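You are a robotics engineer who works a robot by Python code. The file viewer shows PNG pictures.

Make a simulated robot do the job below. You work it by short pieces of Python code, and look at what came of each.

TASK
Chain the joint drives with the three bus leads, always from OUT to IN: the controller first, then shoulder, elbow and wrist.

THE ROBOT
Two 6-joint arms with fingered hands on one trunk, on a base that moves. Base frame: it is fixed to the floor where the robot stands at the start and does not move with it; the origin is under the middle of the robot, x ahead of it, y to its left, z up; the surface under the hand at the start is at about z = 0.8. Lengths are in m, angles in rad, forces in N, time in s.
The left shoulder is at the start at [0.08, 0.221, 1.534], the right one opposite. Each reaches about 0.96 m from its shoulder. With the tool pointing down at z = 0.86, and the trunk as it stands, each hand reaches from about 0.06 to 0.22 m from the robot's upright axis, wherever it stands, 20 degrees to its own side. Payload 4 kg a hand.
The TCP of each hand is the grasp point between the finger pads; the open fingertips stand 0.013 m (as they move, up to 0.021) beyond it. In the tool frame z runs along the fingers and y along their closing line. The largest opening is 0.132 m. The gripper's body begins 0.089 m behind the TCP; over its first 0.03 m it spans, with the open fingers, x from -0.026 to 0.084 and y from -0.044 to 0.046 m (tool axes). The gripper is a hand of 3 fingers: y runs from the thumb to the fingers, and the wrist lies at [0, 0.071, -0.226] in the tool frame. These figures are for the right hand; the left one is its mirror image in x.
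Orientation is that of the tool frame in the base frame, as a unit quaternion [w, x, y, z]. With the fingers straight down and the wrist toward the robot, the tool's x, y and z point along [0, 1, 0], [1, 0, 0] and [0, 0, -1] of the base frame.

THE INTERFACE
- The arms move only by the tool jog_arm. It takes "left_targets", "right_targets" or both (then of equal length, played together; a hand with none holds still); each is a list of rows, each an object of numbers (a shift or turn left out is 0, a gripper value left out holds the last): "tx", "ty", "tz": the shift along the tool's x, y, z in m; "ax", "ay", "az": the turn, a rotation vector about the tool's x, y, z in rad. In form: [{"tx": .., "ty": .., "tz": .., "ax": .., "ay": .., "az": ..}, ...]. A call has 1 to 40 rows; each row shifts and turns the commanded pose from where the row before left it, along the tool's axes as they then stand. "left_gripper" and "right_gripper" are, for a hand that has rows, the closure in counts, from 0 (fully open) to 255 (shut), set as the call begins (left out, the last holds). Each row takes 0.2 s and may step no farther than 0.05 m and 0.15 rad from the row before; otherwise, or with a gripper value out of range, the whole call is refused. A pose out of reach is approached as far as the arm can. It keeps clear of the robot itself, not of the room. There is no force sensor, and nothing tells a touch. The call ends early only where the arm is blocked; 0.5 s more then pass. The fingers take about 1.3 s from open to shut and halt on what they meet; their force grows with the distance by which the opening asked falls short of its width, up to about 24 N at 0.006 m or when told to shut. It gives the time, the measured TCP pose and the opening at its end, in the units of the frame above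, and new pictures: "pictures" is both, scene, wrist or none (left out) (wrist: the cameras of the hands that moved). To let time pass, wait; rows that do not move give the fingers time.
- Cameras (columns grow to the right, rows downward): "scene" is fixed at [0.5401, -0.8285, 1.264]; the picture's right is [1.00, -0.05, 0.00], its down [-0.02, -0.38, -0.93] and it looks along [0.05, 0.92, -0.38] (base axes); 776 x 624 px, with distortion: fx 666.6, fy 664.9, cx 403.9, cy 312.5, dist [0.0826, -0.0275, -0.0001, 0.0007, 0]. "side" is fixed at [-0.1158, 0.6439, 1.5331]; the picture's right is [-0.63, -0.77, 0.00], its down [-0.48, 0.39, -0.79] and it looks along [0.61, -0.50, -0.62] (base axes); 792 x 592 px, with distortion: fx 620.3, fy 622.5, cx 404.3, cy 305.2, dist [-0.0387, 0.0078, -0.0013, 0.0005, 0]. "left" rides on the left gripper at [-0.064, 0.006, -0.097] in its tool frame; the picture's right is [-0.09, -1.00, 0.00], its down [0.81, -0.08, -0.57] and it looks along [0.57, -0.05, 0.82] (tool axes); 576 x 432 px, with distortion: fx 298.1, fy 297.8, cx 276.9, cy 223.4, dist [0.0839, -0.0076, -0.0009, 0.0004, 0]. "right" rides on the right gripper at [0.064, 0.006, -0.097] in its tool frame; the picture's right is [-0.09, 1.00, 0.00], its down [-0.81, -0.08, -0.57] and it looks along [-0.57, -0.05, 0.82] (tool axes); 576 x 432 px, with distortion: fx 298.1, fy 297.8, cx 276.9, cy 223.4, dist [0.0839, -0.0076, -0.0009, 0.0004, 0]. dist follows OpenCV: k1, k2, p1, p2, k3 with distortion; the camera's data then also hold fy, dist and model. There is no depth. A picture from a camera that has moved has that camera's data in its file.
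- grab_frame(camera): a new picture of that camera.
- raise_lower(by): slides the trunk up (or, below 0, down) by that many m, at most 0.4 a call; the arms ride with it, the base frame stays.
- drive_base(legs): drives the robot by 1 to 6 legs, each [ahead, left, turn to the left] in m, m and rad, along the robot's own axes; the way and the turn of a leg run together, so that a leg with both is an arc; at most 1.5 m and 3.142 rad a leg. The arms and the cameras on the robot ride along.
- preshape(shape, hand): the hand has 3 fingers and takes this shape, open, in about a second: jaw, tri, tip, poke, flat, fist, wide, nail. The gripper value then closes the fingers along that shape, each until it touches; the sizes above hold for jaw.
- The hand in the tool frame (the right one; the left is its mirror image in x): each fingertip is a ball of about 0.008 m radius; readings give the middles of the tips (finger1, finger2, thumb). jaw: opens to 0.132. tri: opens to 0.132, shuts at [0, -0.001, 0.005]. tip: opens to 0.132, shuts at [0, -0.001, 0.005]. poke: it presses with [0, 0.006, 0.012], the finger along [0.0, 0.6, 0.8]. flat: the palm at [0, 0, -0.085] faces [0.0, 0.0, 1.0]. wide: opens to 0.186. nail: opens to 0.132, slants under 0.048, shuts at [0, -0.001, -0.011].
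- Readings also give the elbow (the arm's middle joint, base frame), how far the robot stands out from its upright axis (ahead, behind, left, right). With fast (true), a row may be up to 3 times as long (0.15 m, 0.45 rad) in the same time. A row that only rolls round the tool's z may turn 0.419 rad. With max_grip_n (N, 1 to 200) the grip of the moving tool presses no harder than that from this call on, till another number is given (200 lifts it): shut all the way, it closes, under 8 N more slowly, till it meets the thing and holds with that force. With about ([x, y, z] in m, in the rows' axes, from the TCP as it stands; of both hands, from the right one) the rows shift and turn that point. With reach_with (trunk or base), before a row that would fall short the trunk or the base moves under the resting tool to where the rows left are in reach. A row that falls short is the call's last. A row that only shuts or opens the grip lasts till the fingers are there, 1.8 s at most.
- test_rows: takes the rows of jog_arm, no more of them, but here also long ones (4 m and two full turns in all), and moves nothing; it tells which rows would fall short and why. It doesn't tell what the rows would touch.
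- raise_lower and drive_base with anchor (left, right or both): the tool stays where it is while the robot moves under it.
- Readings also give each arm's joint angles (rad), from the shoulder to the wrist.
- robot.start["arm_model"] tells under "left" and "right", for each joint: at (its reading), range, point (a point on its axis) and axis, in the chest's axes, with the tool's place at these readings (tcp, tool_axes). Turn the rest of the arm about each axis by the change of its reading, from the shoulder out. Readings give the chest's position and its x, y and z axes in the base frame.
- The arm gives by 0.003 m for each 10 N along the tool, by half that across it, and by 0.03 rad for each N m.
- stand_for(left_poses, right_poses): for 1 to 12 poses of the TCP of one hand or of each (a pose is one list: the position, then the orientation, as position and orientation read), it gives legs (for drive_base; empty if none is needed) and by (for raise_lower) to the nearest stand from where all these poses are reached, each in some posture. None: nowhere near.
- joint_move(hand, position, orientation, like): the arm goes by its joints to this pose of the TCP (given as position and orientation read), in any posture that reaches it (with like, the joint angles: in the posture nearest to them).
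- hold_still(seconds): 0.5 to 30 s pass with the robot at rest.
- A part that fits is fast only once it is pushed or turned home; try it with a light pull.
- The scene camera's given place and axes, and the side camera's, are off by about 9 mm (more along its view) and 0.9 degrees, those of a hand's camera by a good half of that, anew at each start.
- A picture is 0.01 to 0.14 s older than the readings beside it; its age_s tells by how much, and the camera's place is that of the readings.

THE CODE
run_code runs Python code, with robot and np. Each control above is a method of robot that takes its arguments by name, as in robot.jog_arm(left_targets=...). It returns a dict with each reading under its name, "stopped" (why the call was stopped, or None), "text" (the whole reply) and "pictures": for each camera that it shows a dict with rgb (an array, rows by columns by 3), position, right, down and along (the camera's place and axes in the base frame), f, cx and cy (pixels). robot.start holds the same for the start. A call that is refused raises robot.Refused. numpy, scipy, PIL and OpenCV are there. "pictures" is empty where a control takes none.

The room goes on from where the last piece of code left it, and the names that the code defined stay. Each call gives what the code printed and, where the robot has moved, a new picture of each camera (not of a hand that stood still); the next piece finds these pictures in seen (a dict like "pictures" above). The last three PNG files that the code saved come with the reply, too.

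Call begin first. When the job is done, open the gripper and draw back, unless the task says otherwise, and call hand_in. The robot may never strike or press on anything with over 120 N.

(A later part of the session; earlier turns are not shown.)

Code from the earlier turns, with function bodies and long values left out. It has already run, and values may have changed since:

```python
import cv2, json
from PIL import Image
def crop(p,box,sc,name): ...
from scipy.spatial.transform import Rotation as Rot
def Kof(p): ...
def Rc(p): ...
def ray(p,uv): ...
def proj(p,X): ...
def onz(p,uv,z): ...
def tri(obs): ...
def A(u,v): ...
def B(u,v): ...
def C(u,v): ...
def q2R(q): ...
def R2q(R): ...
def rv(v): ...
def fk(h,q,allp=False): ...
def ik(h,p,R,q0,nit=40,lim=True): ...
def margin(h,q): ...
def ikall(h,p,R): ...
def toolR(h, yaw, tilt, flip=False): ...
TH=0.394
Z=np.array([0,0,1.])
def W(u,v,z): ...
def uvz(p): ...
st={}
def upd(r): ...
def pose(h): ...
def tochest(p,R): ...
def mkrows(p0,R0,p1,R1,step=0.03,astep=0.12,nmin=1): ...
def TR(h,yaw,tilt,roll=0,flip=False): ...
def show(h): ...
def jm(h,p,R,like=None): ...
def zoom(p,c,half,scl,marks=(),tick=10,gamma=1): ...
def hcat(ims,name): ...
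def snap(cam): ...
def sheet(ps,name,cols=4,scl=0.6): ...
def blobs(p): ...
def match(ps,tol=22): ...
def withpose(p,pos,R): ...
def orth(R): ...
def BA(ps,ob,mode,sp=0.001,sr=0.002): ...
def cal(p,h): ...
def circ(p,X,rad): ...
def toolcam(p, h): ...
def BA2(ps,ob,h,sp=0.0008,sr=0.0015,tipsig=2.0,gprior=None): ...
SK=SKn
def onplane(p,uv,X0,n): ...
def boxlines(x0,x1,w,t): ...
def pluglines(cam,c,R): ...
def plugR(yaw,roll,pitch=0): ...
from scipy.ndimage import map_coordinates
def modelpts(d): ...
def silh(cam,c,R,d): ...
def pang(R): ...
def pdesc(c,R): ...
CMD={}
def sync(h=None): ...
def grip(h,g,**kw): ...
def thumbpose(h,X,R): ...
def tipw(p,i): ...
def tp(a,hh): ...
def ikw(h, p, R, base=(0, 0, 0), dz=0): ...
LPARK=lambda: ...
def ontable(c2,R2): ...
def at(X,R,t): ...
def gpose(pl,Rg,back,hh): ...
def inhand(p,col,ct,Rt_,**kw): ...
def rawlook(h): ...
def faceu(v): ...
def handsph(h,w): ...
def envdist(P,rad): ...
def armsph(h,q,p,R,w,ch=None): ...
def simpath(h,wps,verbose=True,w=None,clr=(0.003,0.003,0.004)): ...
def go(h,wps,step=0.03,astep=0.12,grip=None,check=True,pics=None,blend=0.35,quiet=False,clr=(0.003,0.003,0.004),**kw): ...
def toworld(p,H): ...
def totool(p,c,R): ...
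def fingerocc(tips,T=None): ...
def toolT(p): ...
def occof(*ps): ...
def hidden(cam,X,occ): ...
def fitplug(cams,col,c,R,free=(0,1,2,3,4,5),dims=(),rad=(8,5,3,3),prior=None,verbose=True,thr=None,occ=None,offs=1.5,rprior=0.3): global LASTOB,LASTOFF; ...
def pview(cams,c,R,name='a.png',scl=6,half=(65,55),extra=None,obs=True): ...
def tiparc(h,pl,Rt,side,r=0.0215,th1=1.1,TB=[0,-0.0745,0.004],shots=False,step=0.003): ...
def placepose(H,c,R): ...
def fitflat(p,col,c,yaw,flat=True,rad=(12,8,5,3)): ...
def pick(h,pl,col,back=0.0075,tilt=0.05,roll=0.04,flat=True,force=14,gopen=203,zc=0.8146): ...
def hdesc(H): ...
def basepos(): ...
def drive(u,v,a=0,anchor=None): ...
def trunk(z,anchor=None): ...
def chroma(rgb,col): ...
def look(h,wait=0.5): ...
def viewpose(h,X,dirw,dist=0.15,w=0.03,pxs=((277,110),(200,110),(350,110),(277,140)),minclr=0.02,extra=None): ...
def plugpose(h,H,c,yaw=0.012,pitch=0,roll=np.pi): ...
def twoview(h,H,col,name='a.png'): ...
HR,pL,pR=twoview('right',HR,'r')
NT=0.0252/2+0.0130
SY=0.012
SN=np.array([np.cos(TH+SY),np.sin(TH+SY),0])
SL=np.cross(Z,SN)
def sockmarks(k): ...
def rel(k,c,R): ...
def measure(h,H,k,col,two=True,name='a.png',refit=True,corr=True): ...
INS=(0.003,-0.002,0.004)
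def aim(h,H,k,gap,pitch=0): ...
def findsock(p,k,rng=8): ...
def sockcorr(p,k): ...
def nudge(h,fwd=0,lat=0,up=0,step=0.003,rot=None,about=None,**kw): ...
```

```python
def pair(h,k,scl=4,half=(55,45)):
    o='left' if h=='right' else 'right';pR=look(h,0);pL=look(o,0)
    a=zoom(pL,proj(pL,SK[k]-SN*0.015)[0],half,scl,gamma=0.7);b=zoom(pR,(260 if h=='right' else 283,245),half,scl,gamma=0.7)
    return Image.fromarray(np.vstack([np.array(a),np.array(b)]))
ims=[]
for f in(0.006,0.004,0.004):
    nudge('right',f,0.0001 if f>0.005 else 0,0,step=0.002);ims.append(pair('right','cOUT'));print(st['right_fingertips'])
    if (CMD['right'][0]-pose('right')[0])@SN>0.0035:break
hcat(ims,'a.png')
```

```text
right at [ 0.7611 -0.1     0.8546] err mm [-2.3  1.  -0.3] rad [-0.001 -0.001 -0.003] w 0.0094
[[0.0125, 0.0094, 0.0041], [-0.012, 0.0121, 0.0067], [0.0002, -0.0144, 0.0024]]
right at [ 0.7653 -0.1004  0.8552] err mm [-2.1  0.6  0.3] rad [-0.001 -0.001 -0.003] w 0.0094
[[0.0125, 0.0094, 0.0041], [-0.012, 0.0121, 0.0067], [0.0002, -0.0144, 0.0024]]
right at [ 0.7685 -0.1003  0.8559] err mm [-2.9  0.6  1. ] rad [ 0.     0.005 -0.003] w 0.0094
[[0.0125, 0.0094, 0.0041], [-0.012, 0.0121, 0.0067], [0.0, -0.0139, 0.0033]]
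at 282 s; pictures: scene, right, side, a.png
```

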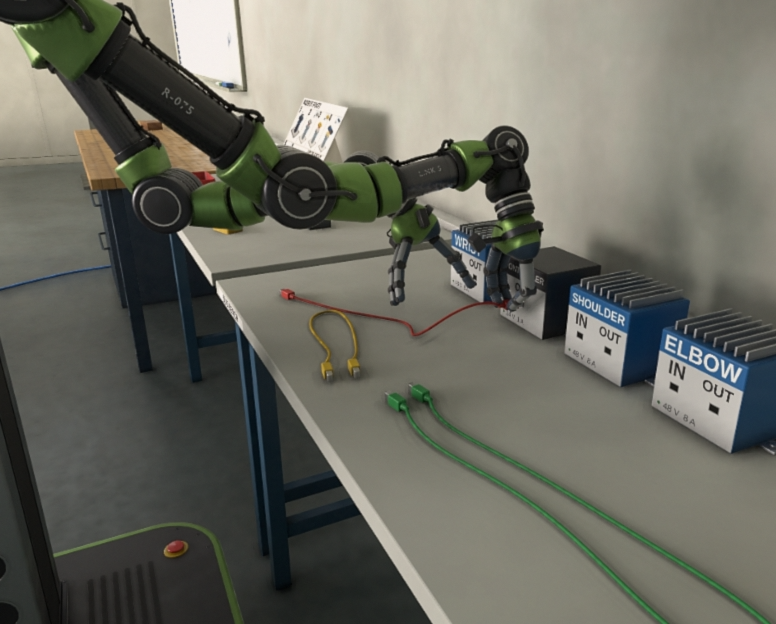

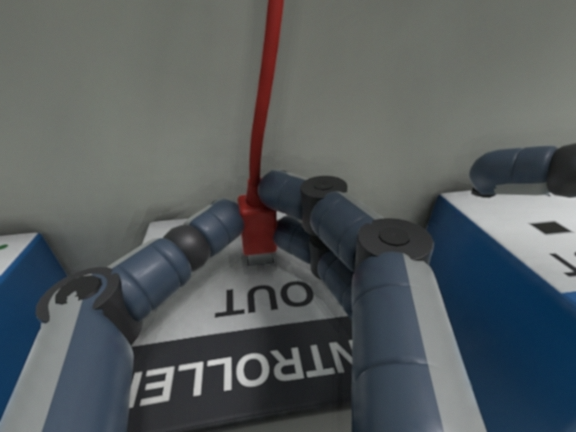

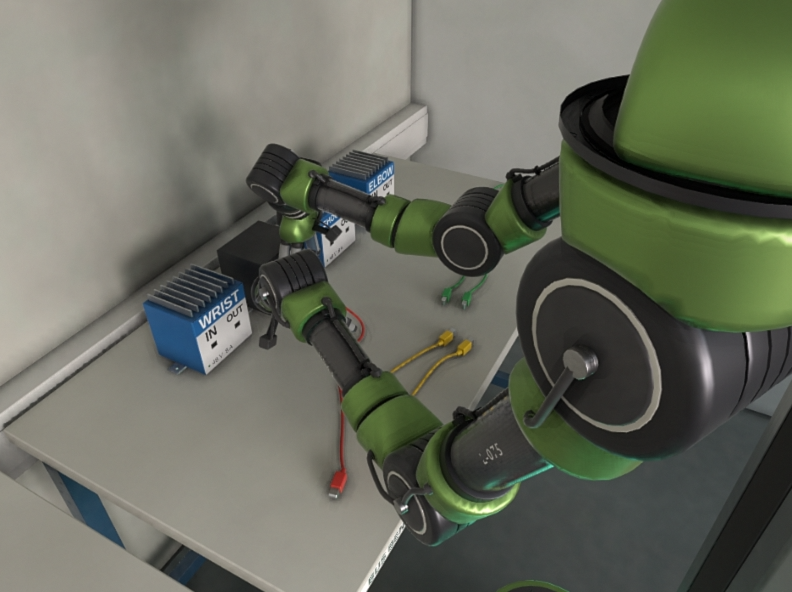

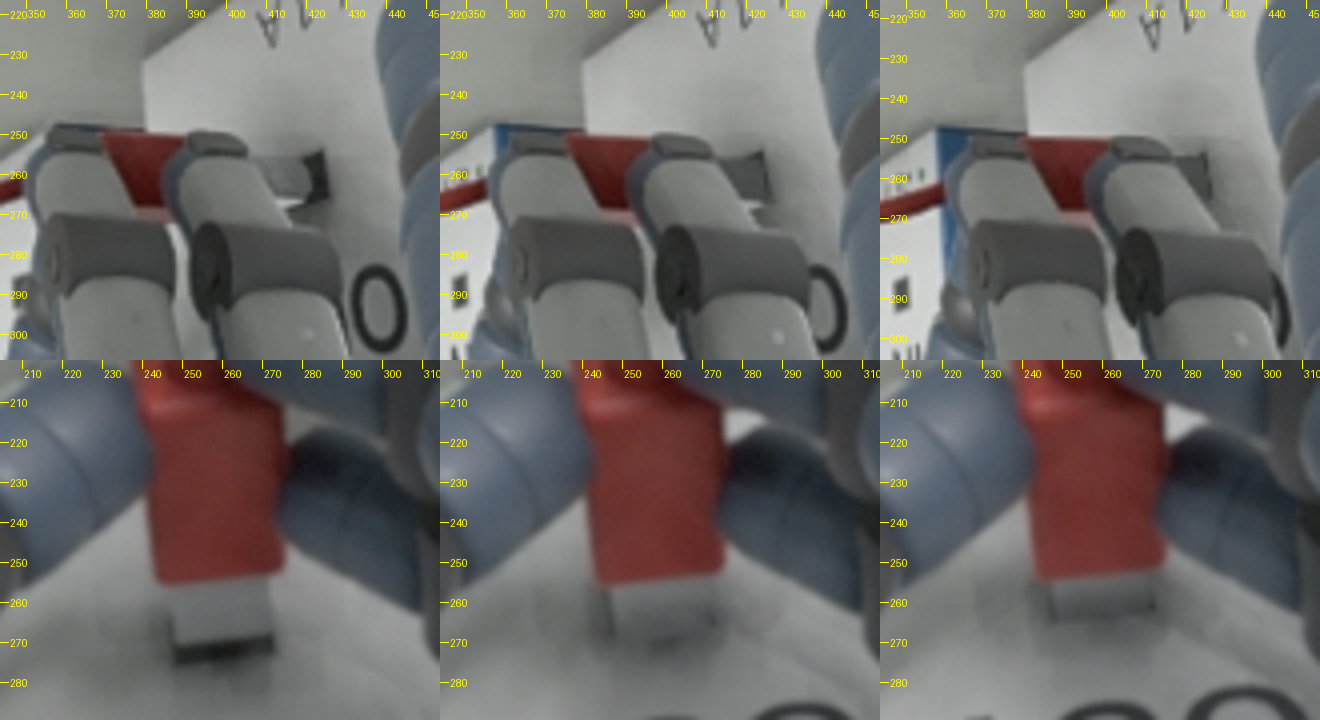

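```python
ims=[]
for f in(0.004,0.003,0.003):
    nudge('right',f,0,0,step=0.002);ims.append(pair('right','cOUT'));print(st['right_fingertips'])
    if (CMD['right'][0]-pose('right')[0])@SN>0.007:break
hcat(ims,'a.png')
```

```text
right at [ 0.7716 -0.1011  0.8546] err mm [-3.7 -0.2 -0.3] rad [ 0.     0.005 -0.003] w 0.0094
[[0.0125, 0.0094, 0.0041], [-0.012, 0.0121, 0.0067], [0.0, -0.0139, 0.0033]]
right at [ 0.7738 -0.1001  0.8528] err mm [-4.5  0.7 -2.1] rad [ 0.     0.007 -0.003] w 0.0094
[[0.0125, 0.0094, 0.0041], [-0.012, 0.0121, 0.0067], [0.0, -0.0139, 0.0033]]
right at [ 0.7778 -0.0996  0.8548] err mm [-3.5  1.1 -0.1] rad [ 0.     0.007 -0.003] w 0.0095
[[0.0125, 0.0094, 0.0041], [-0.012, 0.0121, 0.0067], [0.0, -0.0139, 0.0033]]
at 284 s; pictures: scene, right, side, a.png
```

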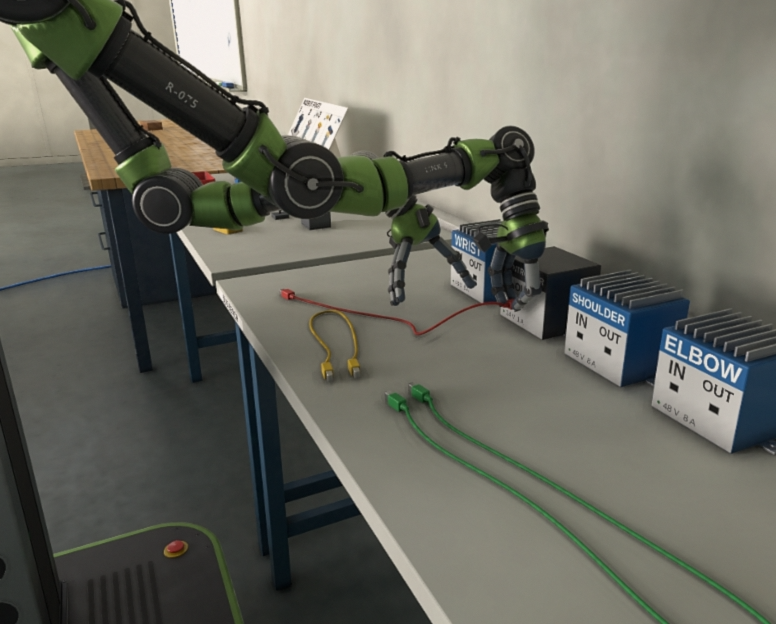

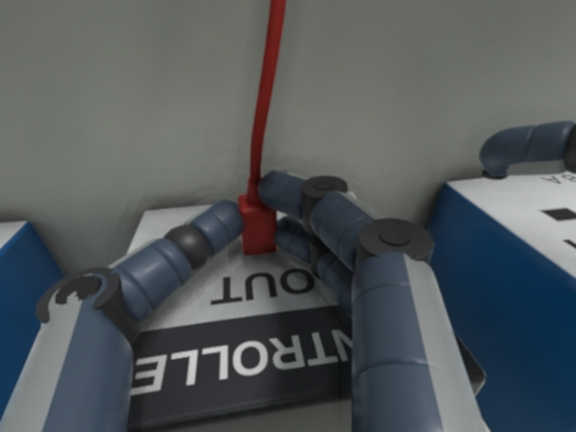

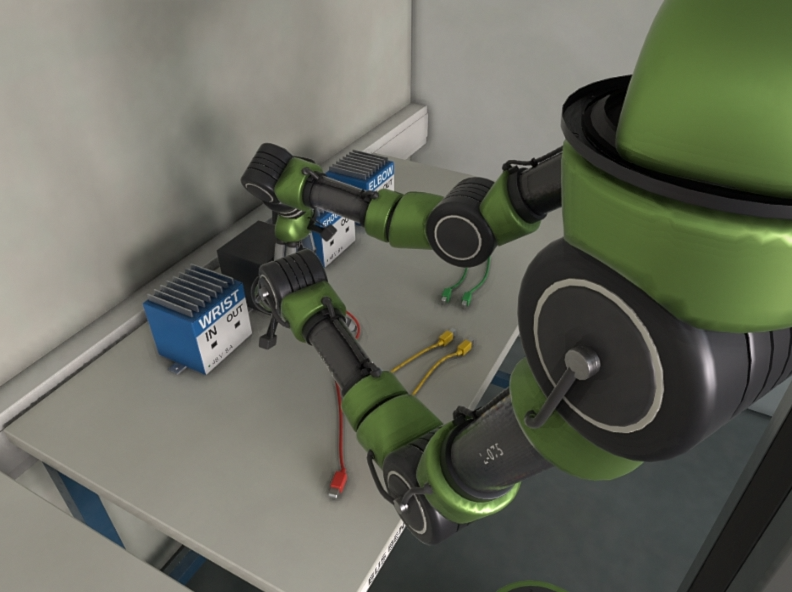

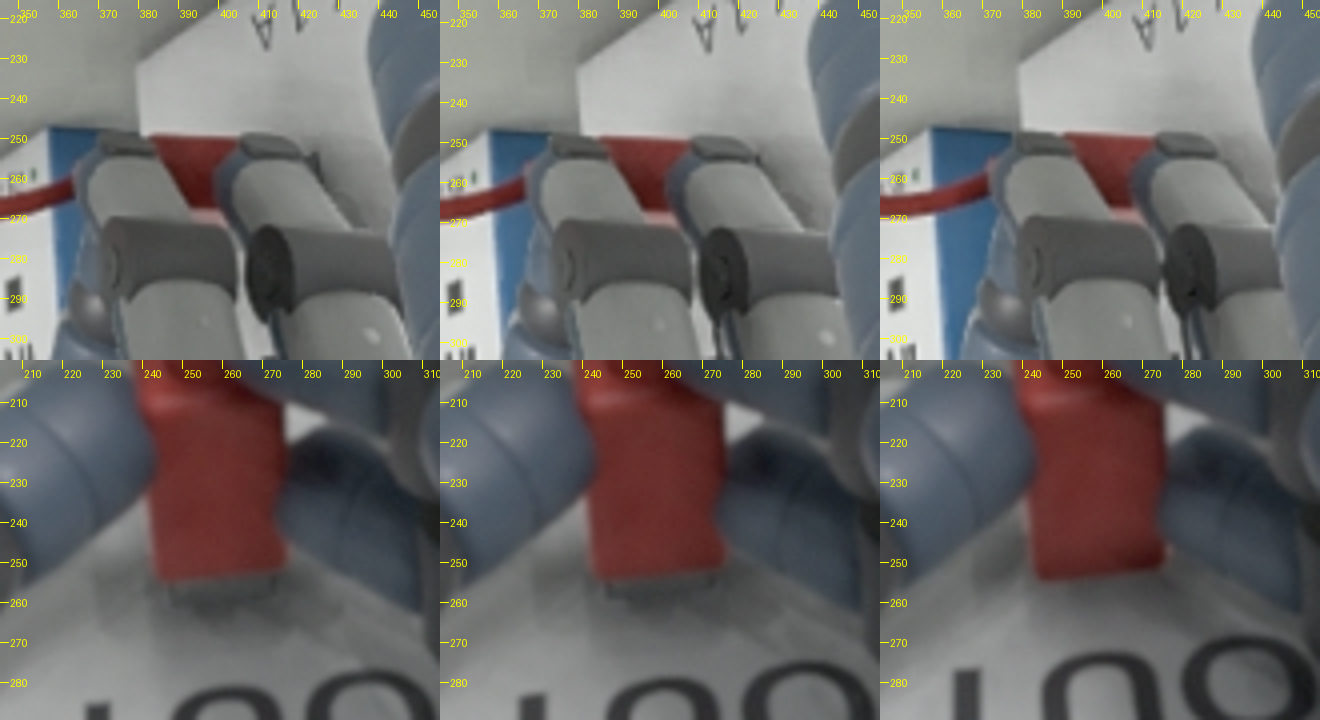

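```python
def shift(a,b,box):
    x0,y0,x1,y1=box;g=lambda p:cv2.resize(cv2.cvtColor(p['rgb'],cv2.COLOR_RGB2GRAY)[y0-20:y1+20,x0-20:x1+20],None,fx=4,fy=4,interpolation=cv2.INTER_CUBIC)
    A_,B_=g(a),g(b);m=cv2.matchTemplate(B_,A_[80:-80,80:-80],cv2.TM_CCOEFF_NORMED);_,mx,_,l=cv2.minMaxLoc(m);return (np.array(l)-80)/4
def probe(h,steps,box=None):
    cx=260 if h=='right' else 283;box=box or (cx-35,265,cx+40,305);p0=look(h,0);ims=[zoom(p0,(cx,250),(50,55),3,gamma=0.7)]
    for f in steps:
        nudge(h,f,step=0.0015,quiet=True);p=look(h,0);e=(CMD[h][0]-pose(h)[0])@SN;w=uvz(Rot.from_matrix(pose(h)[1]@CMD[h][1].T).as_rotvec())
        print('step %.1f  u %.4f lag %.1f pitchdefl %.3f panel px'%(f*1000,uvz(pose(h)[0])[0],e*1000,w[1]),shift(p0,p,box),'plug px',shift(p0,p,(cx-12,200,cx+12,258)),'w',st[h+'_grip_width']);ims.append(zoom(p,(cx,250),(50,55),3,gamma=0.7))
    sheet(ims,'a.png',5,1)
probe('right',[0.002,0.002,-0.004,-0.002,-0.002])
```

```text
step 2.0  u 0.7781 lag 5.3 pitchdefl 0.009 panel px [ 0.25 -0.25] plug px [-0.25 -0.25] w 0.0095
step 2.0  u 0.7779 lag 7.5 pitchdefl 0.011 panel px [ 0.5 -1. ] plug px [-0.5  -0.75] w 0.0095
step -4.0  u 0.7775 lag 3.8 pitchdefl 0.007 panel px [ 0.75 -0.75] plug px [-0.75 -0.5 ] w 0.0095
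step -2.0  u 0.7787 lag 0.6 pitchdefl 0.003 panel px [ 1.   -0.25] plug px [-0.5   0.25] w 0.0095
step -2.0  u 0.7785 lag -1.1 pitchdefl 0.001 panel px [ 1.  -0.5] plug px [-0.75  0.25] w 0.0094
at 288 s; pictures: scene, side, a.png
```

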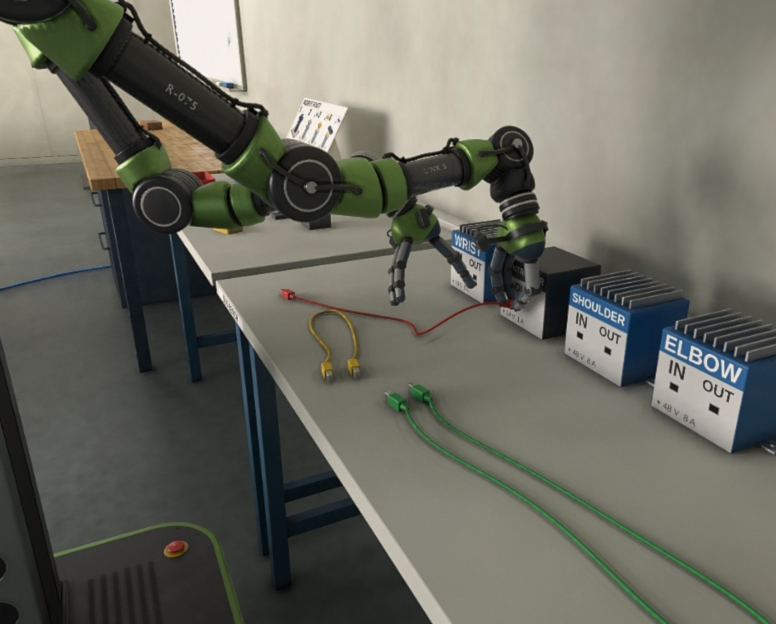

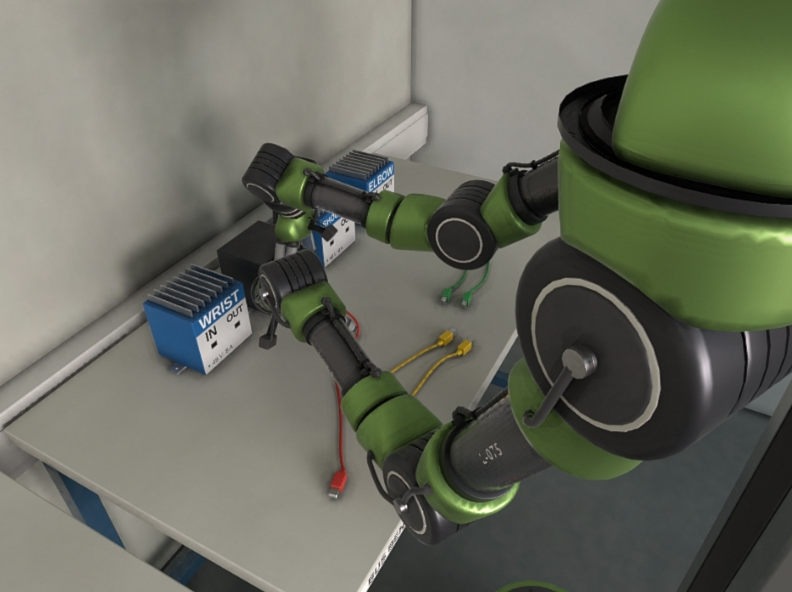

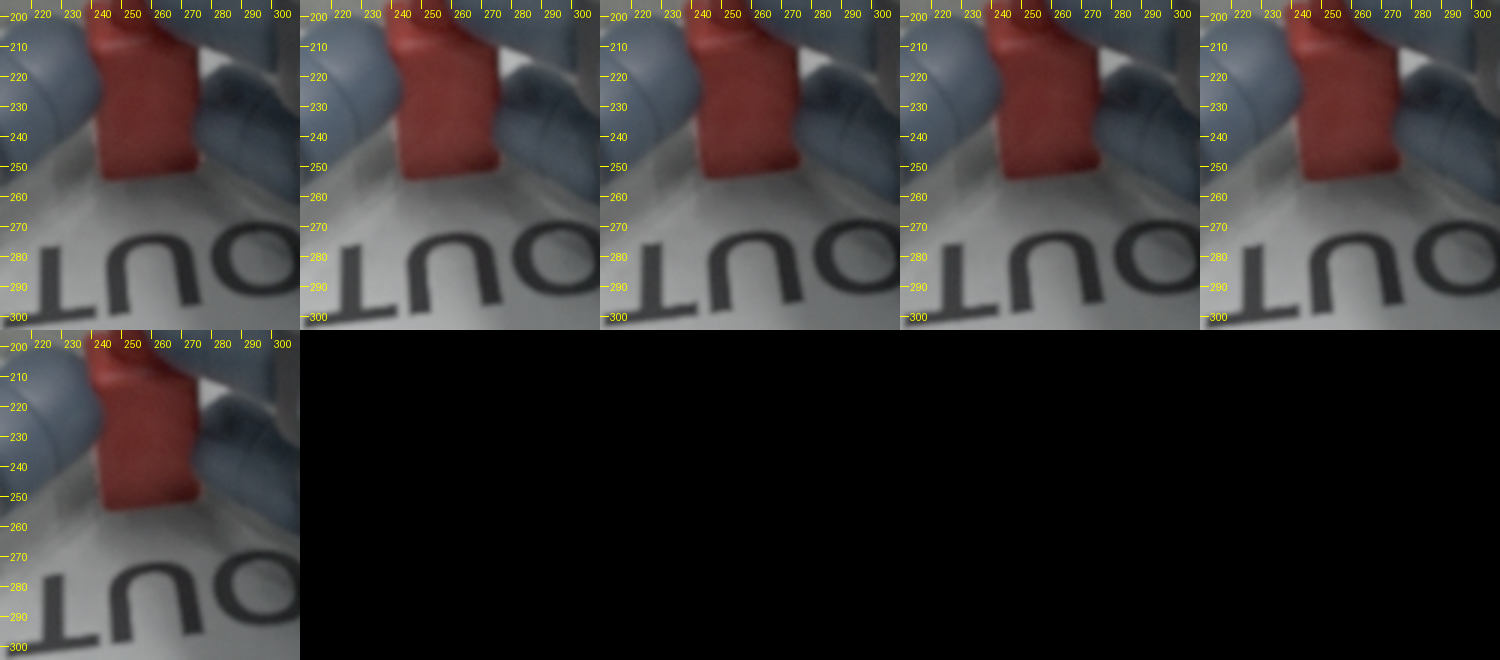

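```python
nudge('right',0.003)
grip('right',200);upd(robot.hold_still(seconds=0.5))
p_,R_=CMD['right']
go('right',[(p_-SN*0.006+Z*0.004,R_),(p_-SN*0.015+Z*0.045,R_)],step=0.008,check=False)
pR=look('right');pL=look('left',0)
def seated(k,col,cams,name='a.png',scl=7):
    cams=[p for p in cams];c=SK[k]-SN*0.0128;R=plugR(SY,np.pi)
    c,R=fitplug(cams,col,c,R,occ=occof(*cams),rprior=0.1,verbose=False);d,a=rel(k,c,R);print(k,'tip rel mm',np.round(d*1000,1),'ang',np.round(a,3))
    pview(cams,c,R,name,half=(50,45),scl=scl,obs=False,extra=None);return c,R
seated('cOUT','r',[pL,pR]);zoom(pL,proj(pL,SK['cOUT']-SN*0.012)[0],(50,40),10,gamma=0.7).save('b.png')
```

```text
right at [ 0.7786 -0.1008  0.8542] err mm [-1.7 -0.  -0.7] rad [-0.002  0.003  0.001] w 0.0094
grip 200 w 0.0297 [[0.0119, 0.0229, 0.0052], [-0.012, 0.0228, 0.0046], [0.0003, -0.024, 0.0037]]
right at [ 0.7651 -0.1     0.9016] err mm [-0.2  1.   1.7] rad [ 0.001 -0.002 -0.001] w 0.0297
cOUT tip rel mm [14.7 -0.7 -2.1] ang [-0.001 -0.002 -0.019]
at 292 s; pictures: scene, right, side, a.png, b.png
```

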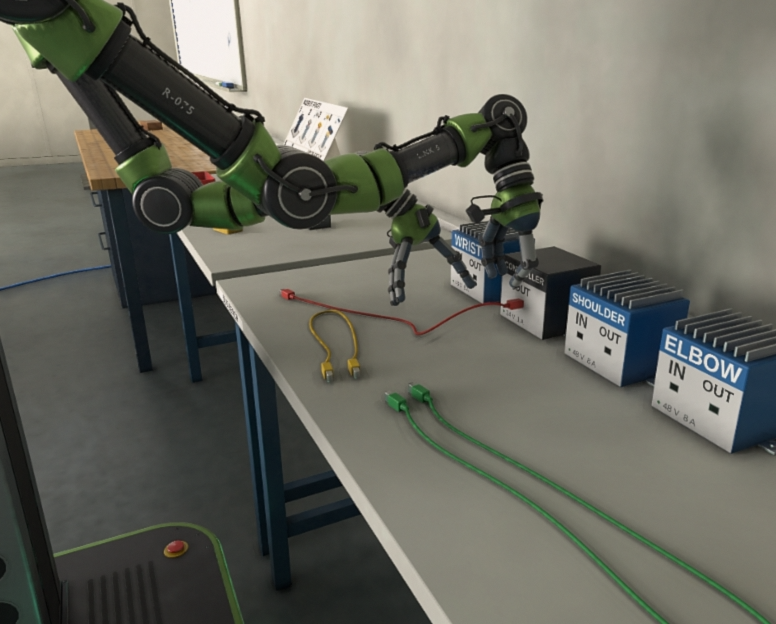

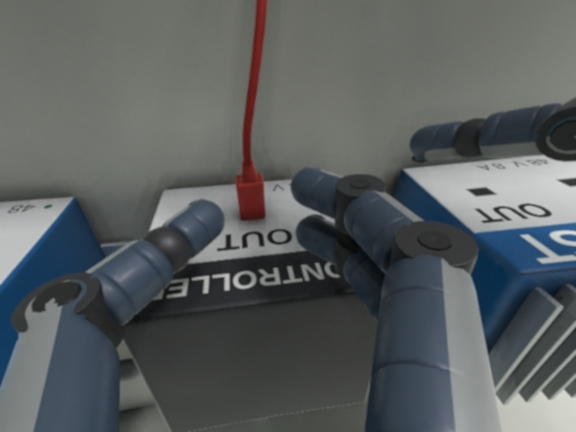

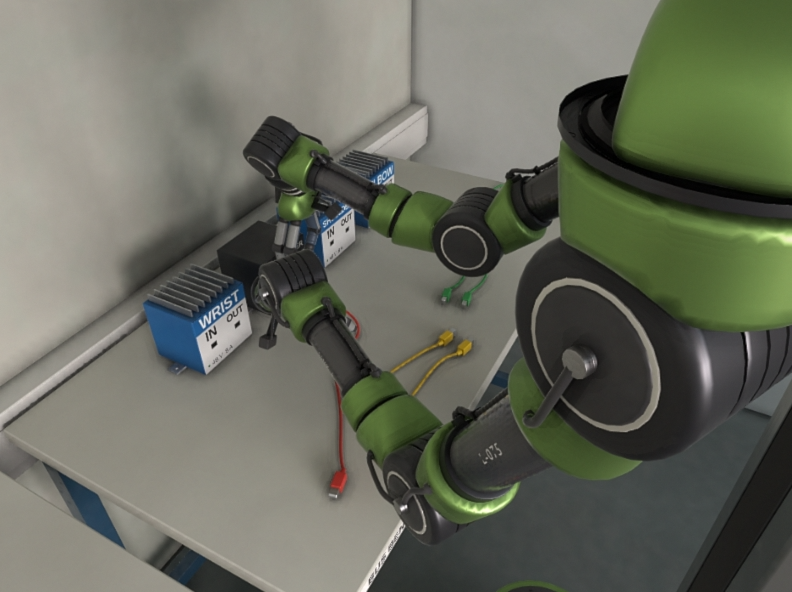

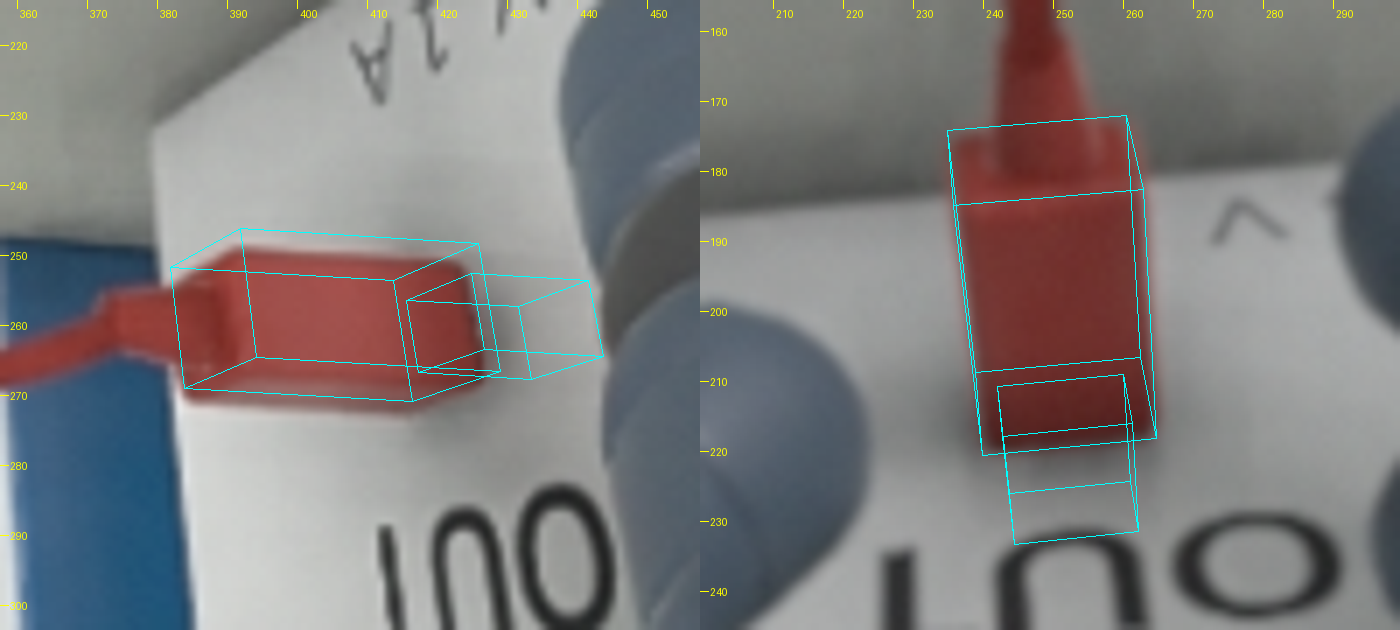

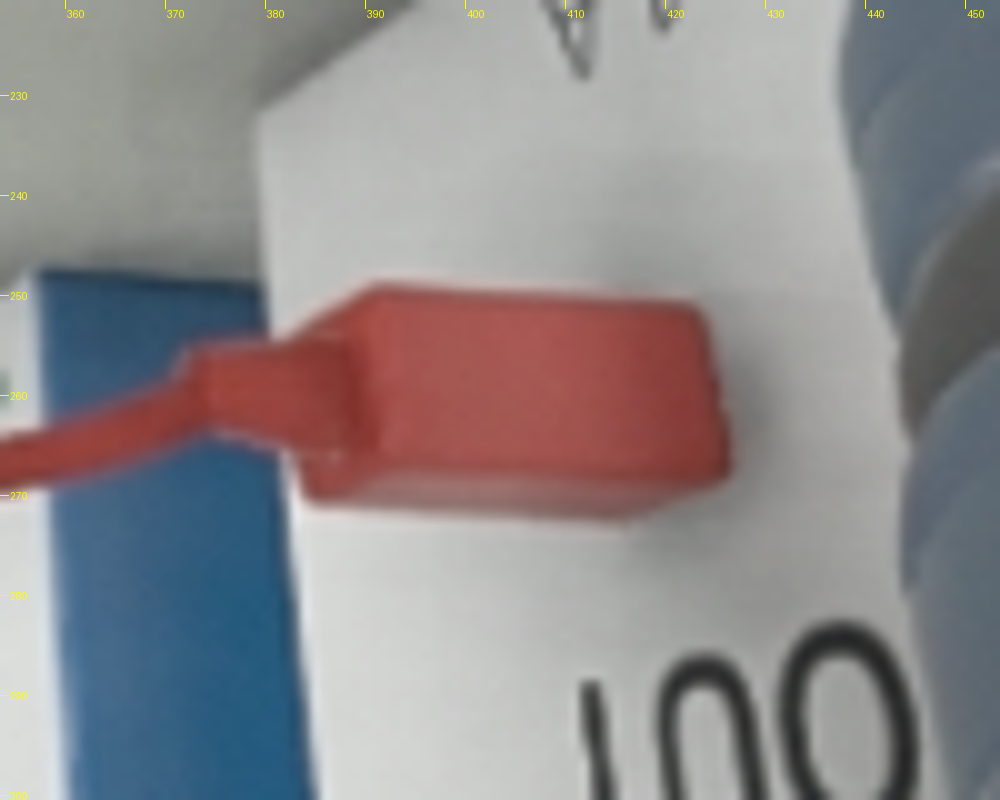

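```python
def regrip(h,k,col,tilt=0.25,back=0.005,force=5):
    sg=1 if h=='right' else -1
    R=TR(h,SY,tilt,sg*0.06);c=SK[k]-SN*0.0130
    tg=at(c-SN*back+Z*0.001,R,[0,-0.0005,0.0045])
    go(h,(tg[0]-R[:,2]*0.03,R),grip=200,clr=INS,step=0.012);go(h,tg,step=0.006,clr=INS)
    grip(h,255,max_grip_n=force);upd(robot.hold_still(seconds=1.0));print(st[h+'_grip_width'])
regrip('right','cOUT','r')
pa=look('left',0)
probe('right',[-0.002,-0.002,-0.002,0.006],box=(225,285,300,325))
pb=look('left',0);hcat([zoom(q,(405,260),(50,40),7,gamma=0.7) for q in(pa,pb)],'b.png')
```

```text
right at [ 0.7718 -0.1002  0.8799] err mm [-0.4  1.1  0.6] rad [-0.003  0.001  0.003] w 0.0297
  q [-0.09  0.61  1.15 -0.66 -1.58 -1.47] margin 0.39 err 0.0000 clear table/box/arm mm [34. -3. 36.] [8, 4, 10]
Traceback (most recent call last):
  File "code61", line 8, in <module>
    regrip('right','cOUT','r')
    ~~~~~~^^^^^^^^^^^^^^^^^^^^
  File "code61", line 6, in regrip
    go(h,(tg[0]-R[:,2]*0.03,R),grip=200,clr=INS,step=0.012);go(h,tg,step=0.006,clr=INS)
                                                            ~~^^^^^^^^^^^^^^^^^^^^^^^^^
  File "code43", line 48, in go
    simpath(h,wps,True,w,clr); raise Exception('path not ok')
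                               ^^^^^^^^^^^^^^^^^^^^^^^^^^^^^^
Exception: path not ok
at 293 s; pictures: scene, right, side
```

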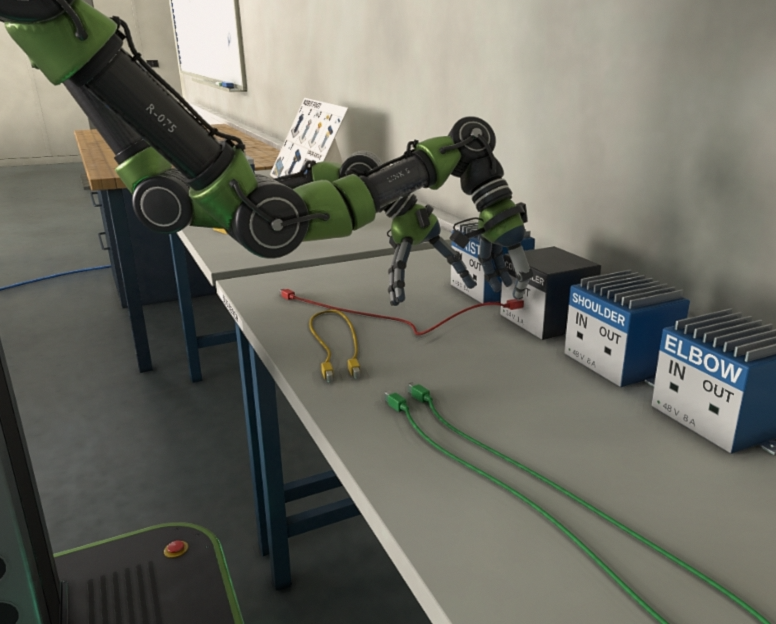

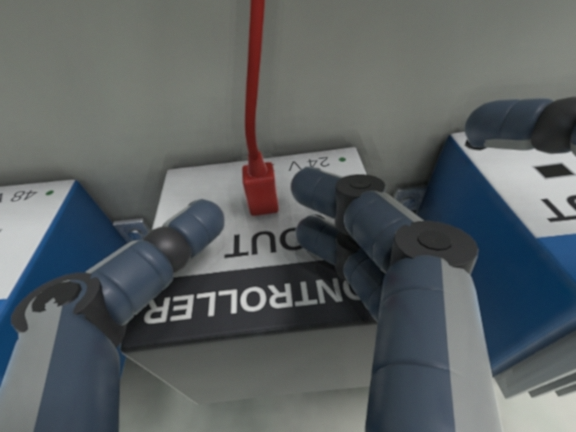

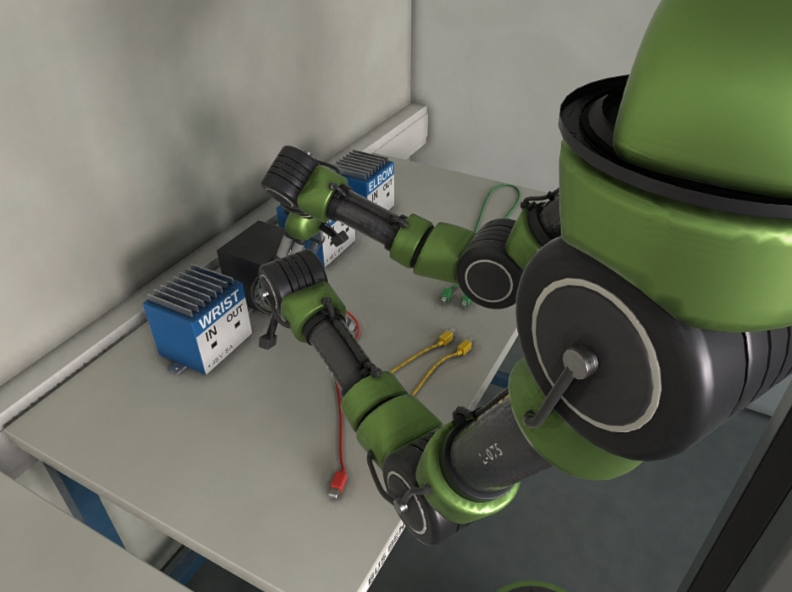

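```python
regrip('right','cOUT','r',back=0.008)
pa=look('left',0)
probe('right',[-0.002,-0.002,-0.002,0.006],box=(225,275,300,315))
pb=look('left',0);hcat([zoom(q,(405,260),(50,40),7,gamma=0.7) for q in(pa,pb)],'b.png')
```

```text
right at [ 0.77   -0.1017  0.8792] err mm [ 0.8 -0.4 -0.1] rad [-0.003  0.001  0.003] w 0.0297
right at [ 0.7759 -0.0993  0.8493] err mm [-0.6  0.2 -1. ] rad [-0.003  0.001  0.003] w 0.0297
grip 255 w 0.0112 [[0.0128, 0.0107, 0.0054], [-0.0132, 0.0144, 0.005], [0.0004, -0.0171, 0.0041]]
0.0108
step -2.0  u 0.7750 lag -0.7 pitchdefl -0.000 panel px [-1.   -0.25] plug px [-0.25  0.5 ] w 0.0101
step -2.0  u 0.7731 lag -0.7 pitchdefl -0.002 panel px [-0.25  2.  ] plug px [1.25 2.75] w 0.0102
step -2.0  u 0.7716 lag -1.3 pitchdefl -0.002 panel px [-0.25  4.  ] plug px [2.  5.5] w 0.0102
step 6.0  u 0.7735 lag 2.8 pitchdefl 0.000 panel px [-1.    3.75] plug px [2.   3.75] w 0.0105
at 302 s; pictures: scene, right, side, a.png, b.png
```

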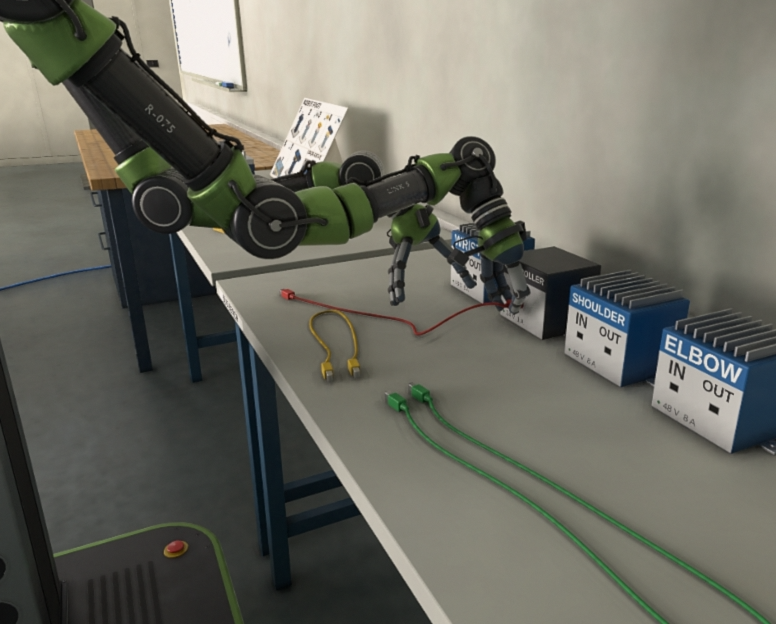

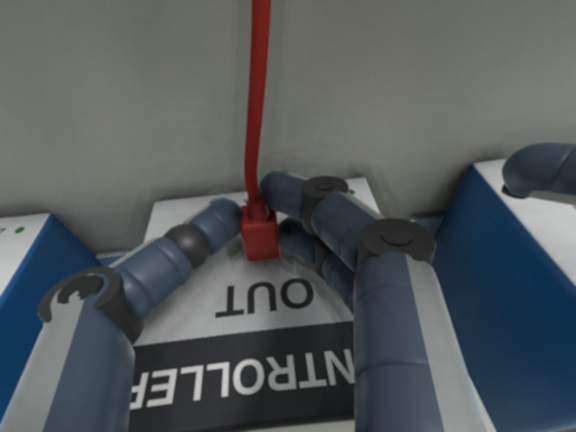

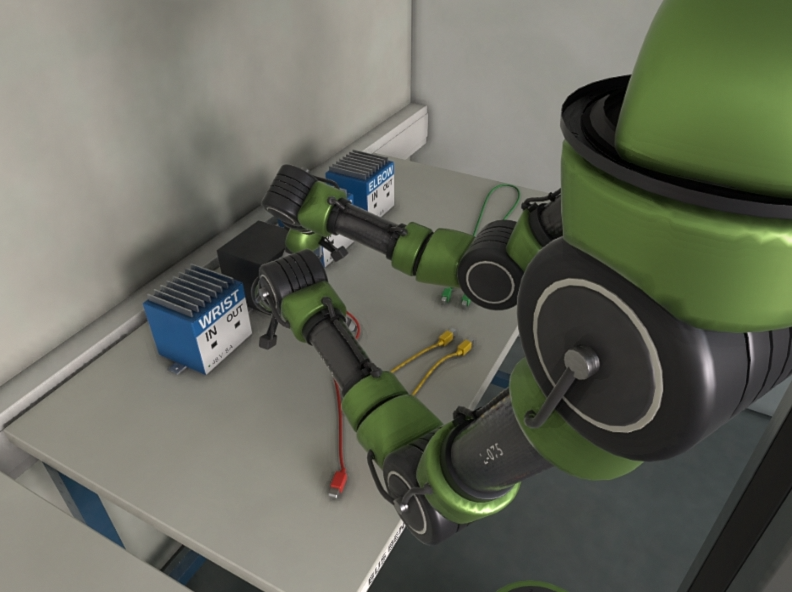

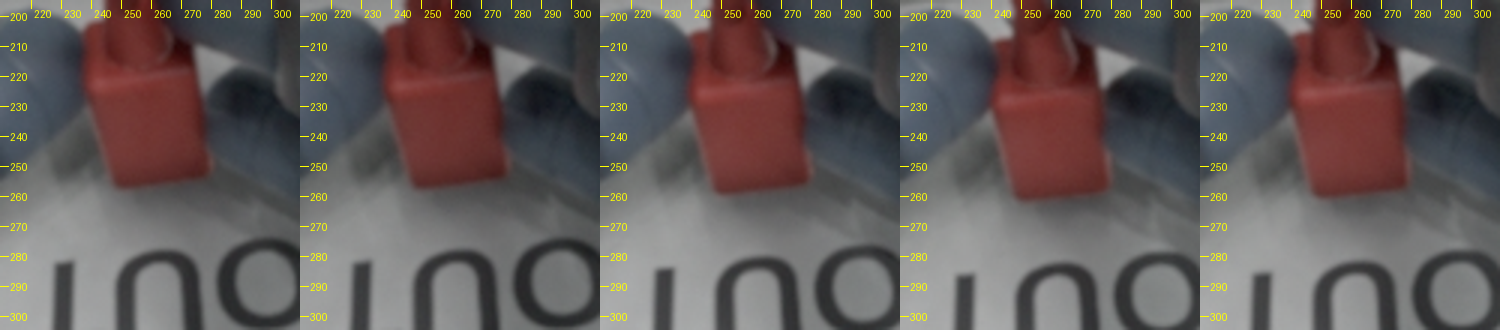

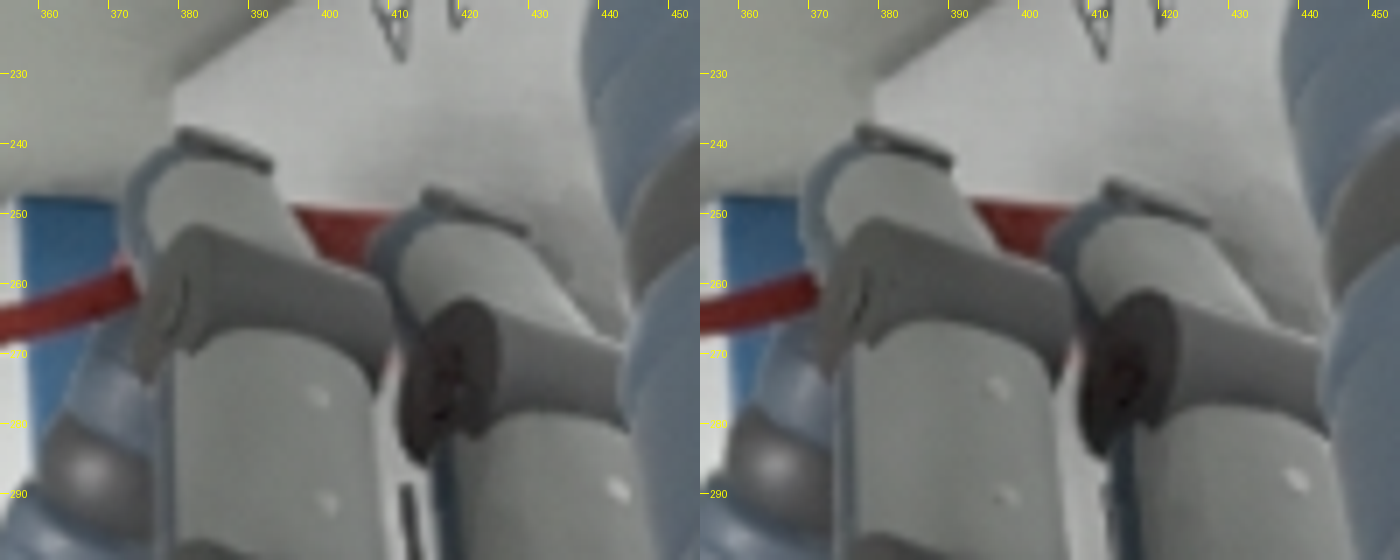

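```python
def release(h,g=205,up=0.05):
    p_,R_=CMD[h];pm=pose(h)[0]
    go(h,(p_+SN*((pm-p_)@SN)*0.8,R_),check=False,blend=0,quiet=True)
    grip(h,g);upd(robot.hold_still(seconds=0.5));p_,R_=CMD[h]
    go(h,[(p_-SN*0.004+Z*0.004,R_),(p_-SN*0.02+Z*up,R_)],step=0.008,check=False)
release('right')
go('left',[(W(0.66,0.03,0.95),TR('left',-1.3,0.6)),(W(0.63,0.25,1.02),TR('left',-0.8,0.7)),(W(0.60,0.52,1.12),TR('left',0,0.8)),(W(0.48,0.72,1.13),TR('left',0.5,0.8))])
go('right',(W(0.68,-0.05,0.96),TR('right',0.6,0.3)))
trunk(1.37);drive(0.0,0.08)
wp=[(W(0.55,0.15,0.96),TR('right',1.4,0.3)),(W(0.47,0.205,0.85),TR('right',1.87,0.05))]
print(simpath('right',wp));go('right',wp);p=look('right')
r2=fitflat(p,'r',W(0.472,0.213,0),1.87,rad=(25,15,8,5,3));pview([p],*r2,half=(90,70))
```

```text
grip 205 w 0.0262 [[0.0118, 0.0202, 0.0049], [-0.0126, 0.0204, 0.0053], [-0.0002, -0.0216, 0.0045]]
right at [ 0.7532 -0.0975  0.8994] err mm [-0.9  2.2 -0.6] rad [ 0.    -0.     0.002] w 0.0264
left at [0.4823 0.7207 1.13  ] err mm [2.3 0.7 0. ] rad [-0.004 -0.005  0.004] w 0.1322
right at [ 0.6803 -0.0513  0.9604] err mm [ 0.3 -1.3  0.4] rad [-0.    -0.001 -0.001] w 0.0265
chest z 1.3699
base [-0.0038  0.0771 -0.005 ] chest z 1.3678
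  q [-0.55  0.31  1.83 -0.26 -1.43 -2.37] margin 0.36 err 0.0002 clear table/box/arm mm [141. 178. 303.] [8, 0, 21]
  q [-0.77  0.22  1.65 -0.27 -1.22 -2.65] margin 0.35 err 0.0002 clear table/box/arm mm [ 34. 208. 207.] [8, 2, 17]
True
right at [0.472  0.2058 0.8502] err mm [2.  0.8 0.2] rad [ 0.002 -0.004 -0.005] w 0.0265
fit n [68] med 0.19 c [0.4793 0.217  0.8075] yaw,roll,pitch [1.837 3.142 0.   ] {} sig [0.0001 0.0001 0.005 ] off [0. 0.]
at 323 s; pictures: scene, right, left, side, a.png
```

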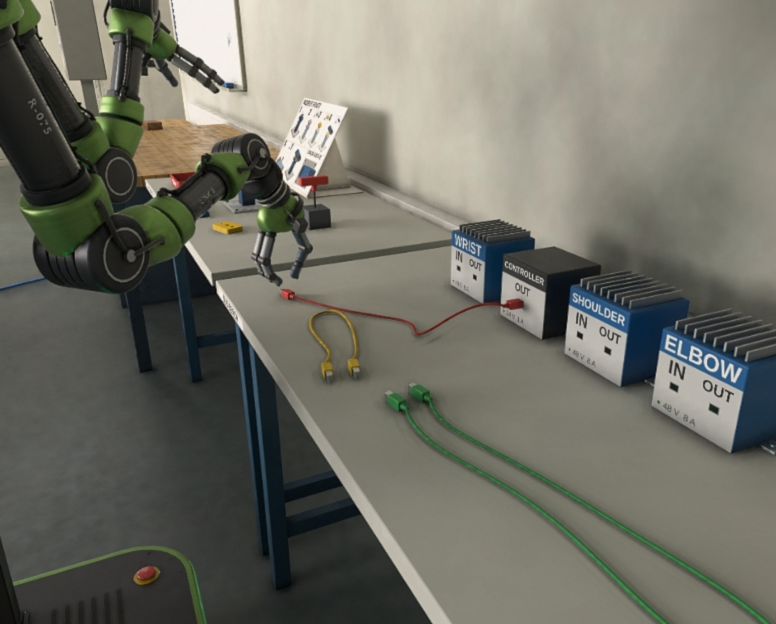

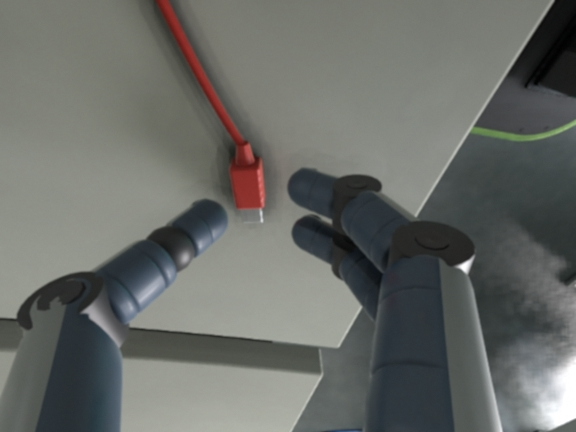

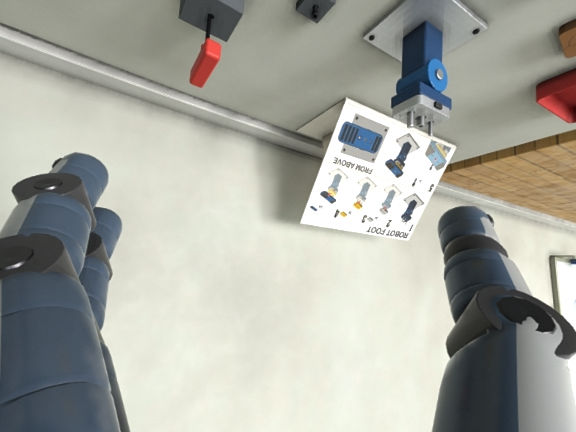

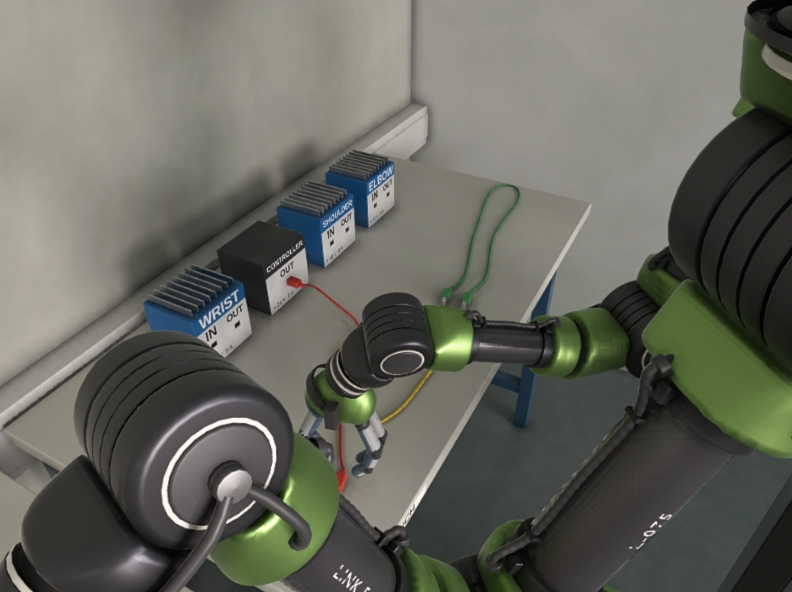

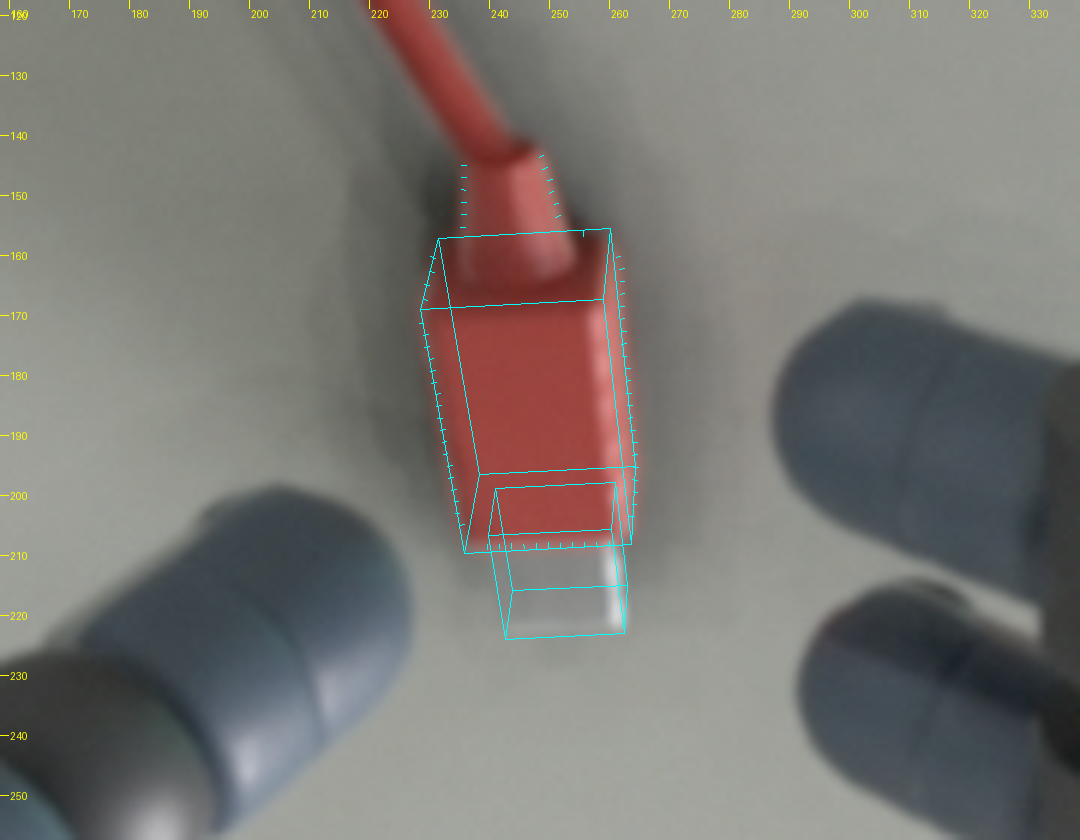

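```python
HR=pick('right',r2,'r',zc=0.8150)
```

```text
fit n [72] med 0.47 c [0.479  0.2174 0.8075] yaw,roll,pitch [1.84  3.142 0.   ] {} sig [0.0001 0.0001 0.0055] off [0. 0.]
corr [-0.0005 -0.001   0.    ]
right at [0.4798 0.2095 0.8161] err mm [-0.7  0.2  1.1] rad [ 0.003  0.002 -0.001] w 0.0265
grip 255 w 0.0114 [[0.0119, 0.0124, 0.0043], [-0.0117, 0.013, 0.0048], [-0.0002, -0.0124, 0.003]]
expected in hand [-6.6 -1.9  9.3]
right at [0.4797 0.2092 0.8497] err mm [-0.8 -0.1 -0.3] rad [ 0.003  0.002 -0.001] w 0.0115
[[0.0119, 0.0124, 0.0043], [-0.0117, 0.013, 0.0048], [-0.0002, -0.0124, 0.003]] 0.0115
in hand c [-7.3  0.3  9.1] axis [-0.984 -0.163 -0.073] wide [ 0.171 -0.978 -0.122]
at 331 s; pictures: scene, right, side, a.png
```

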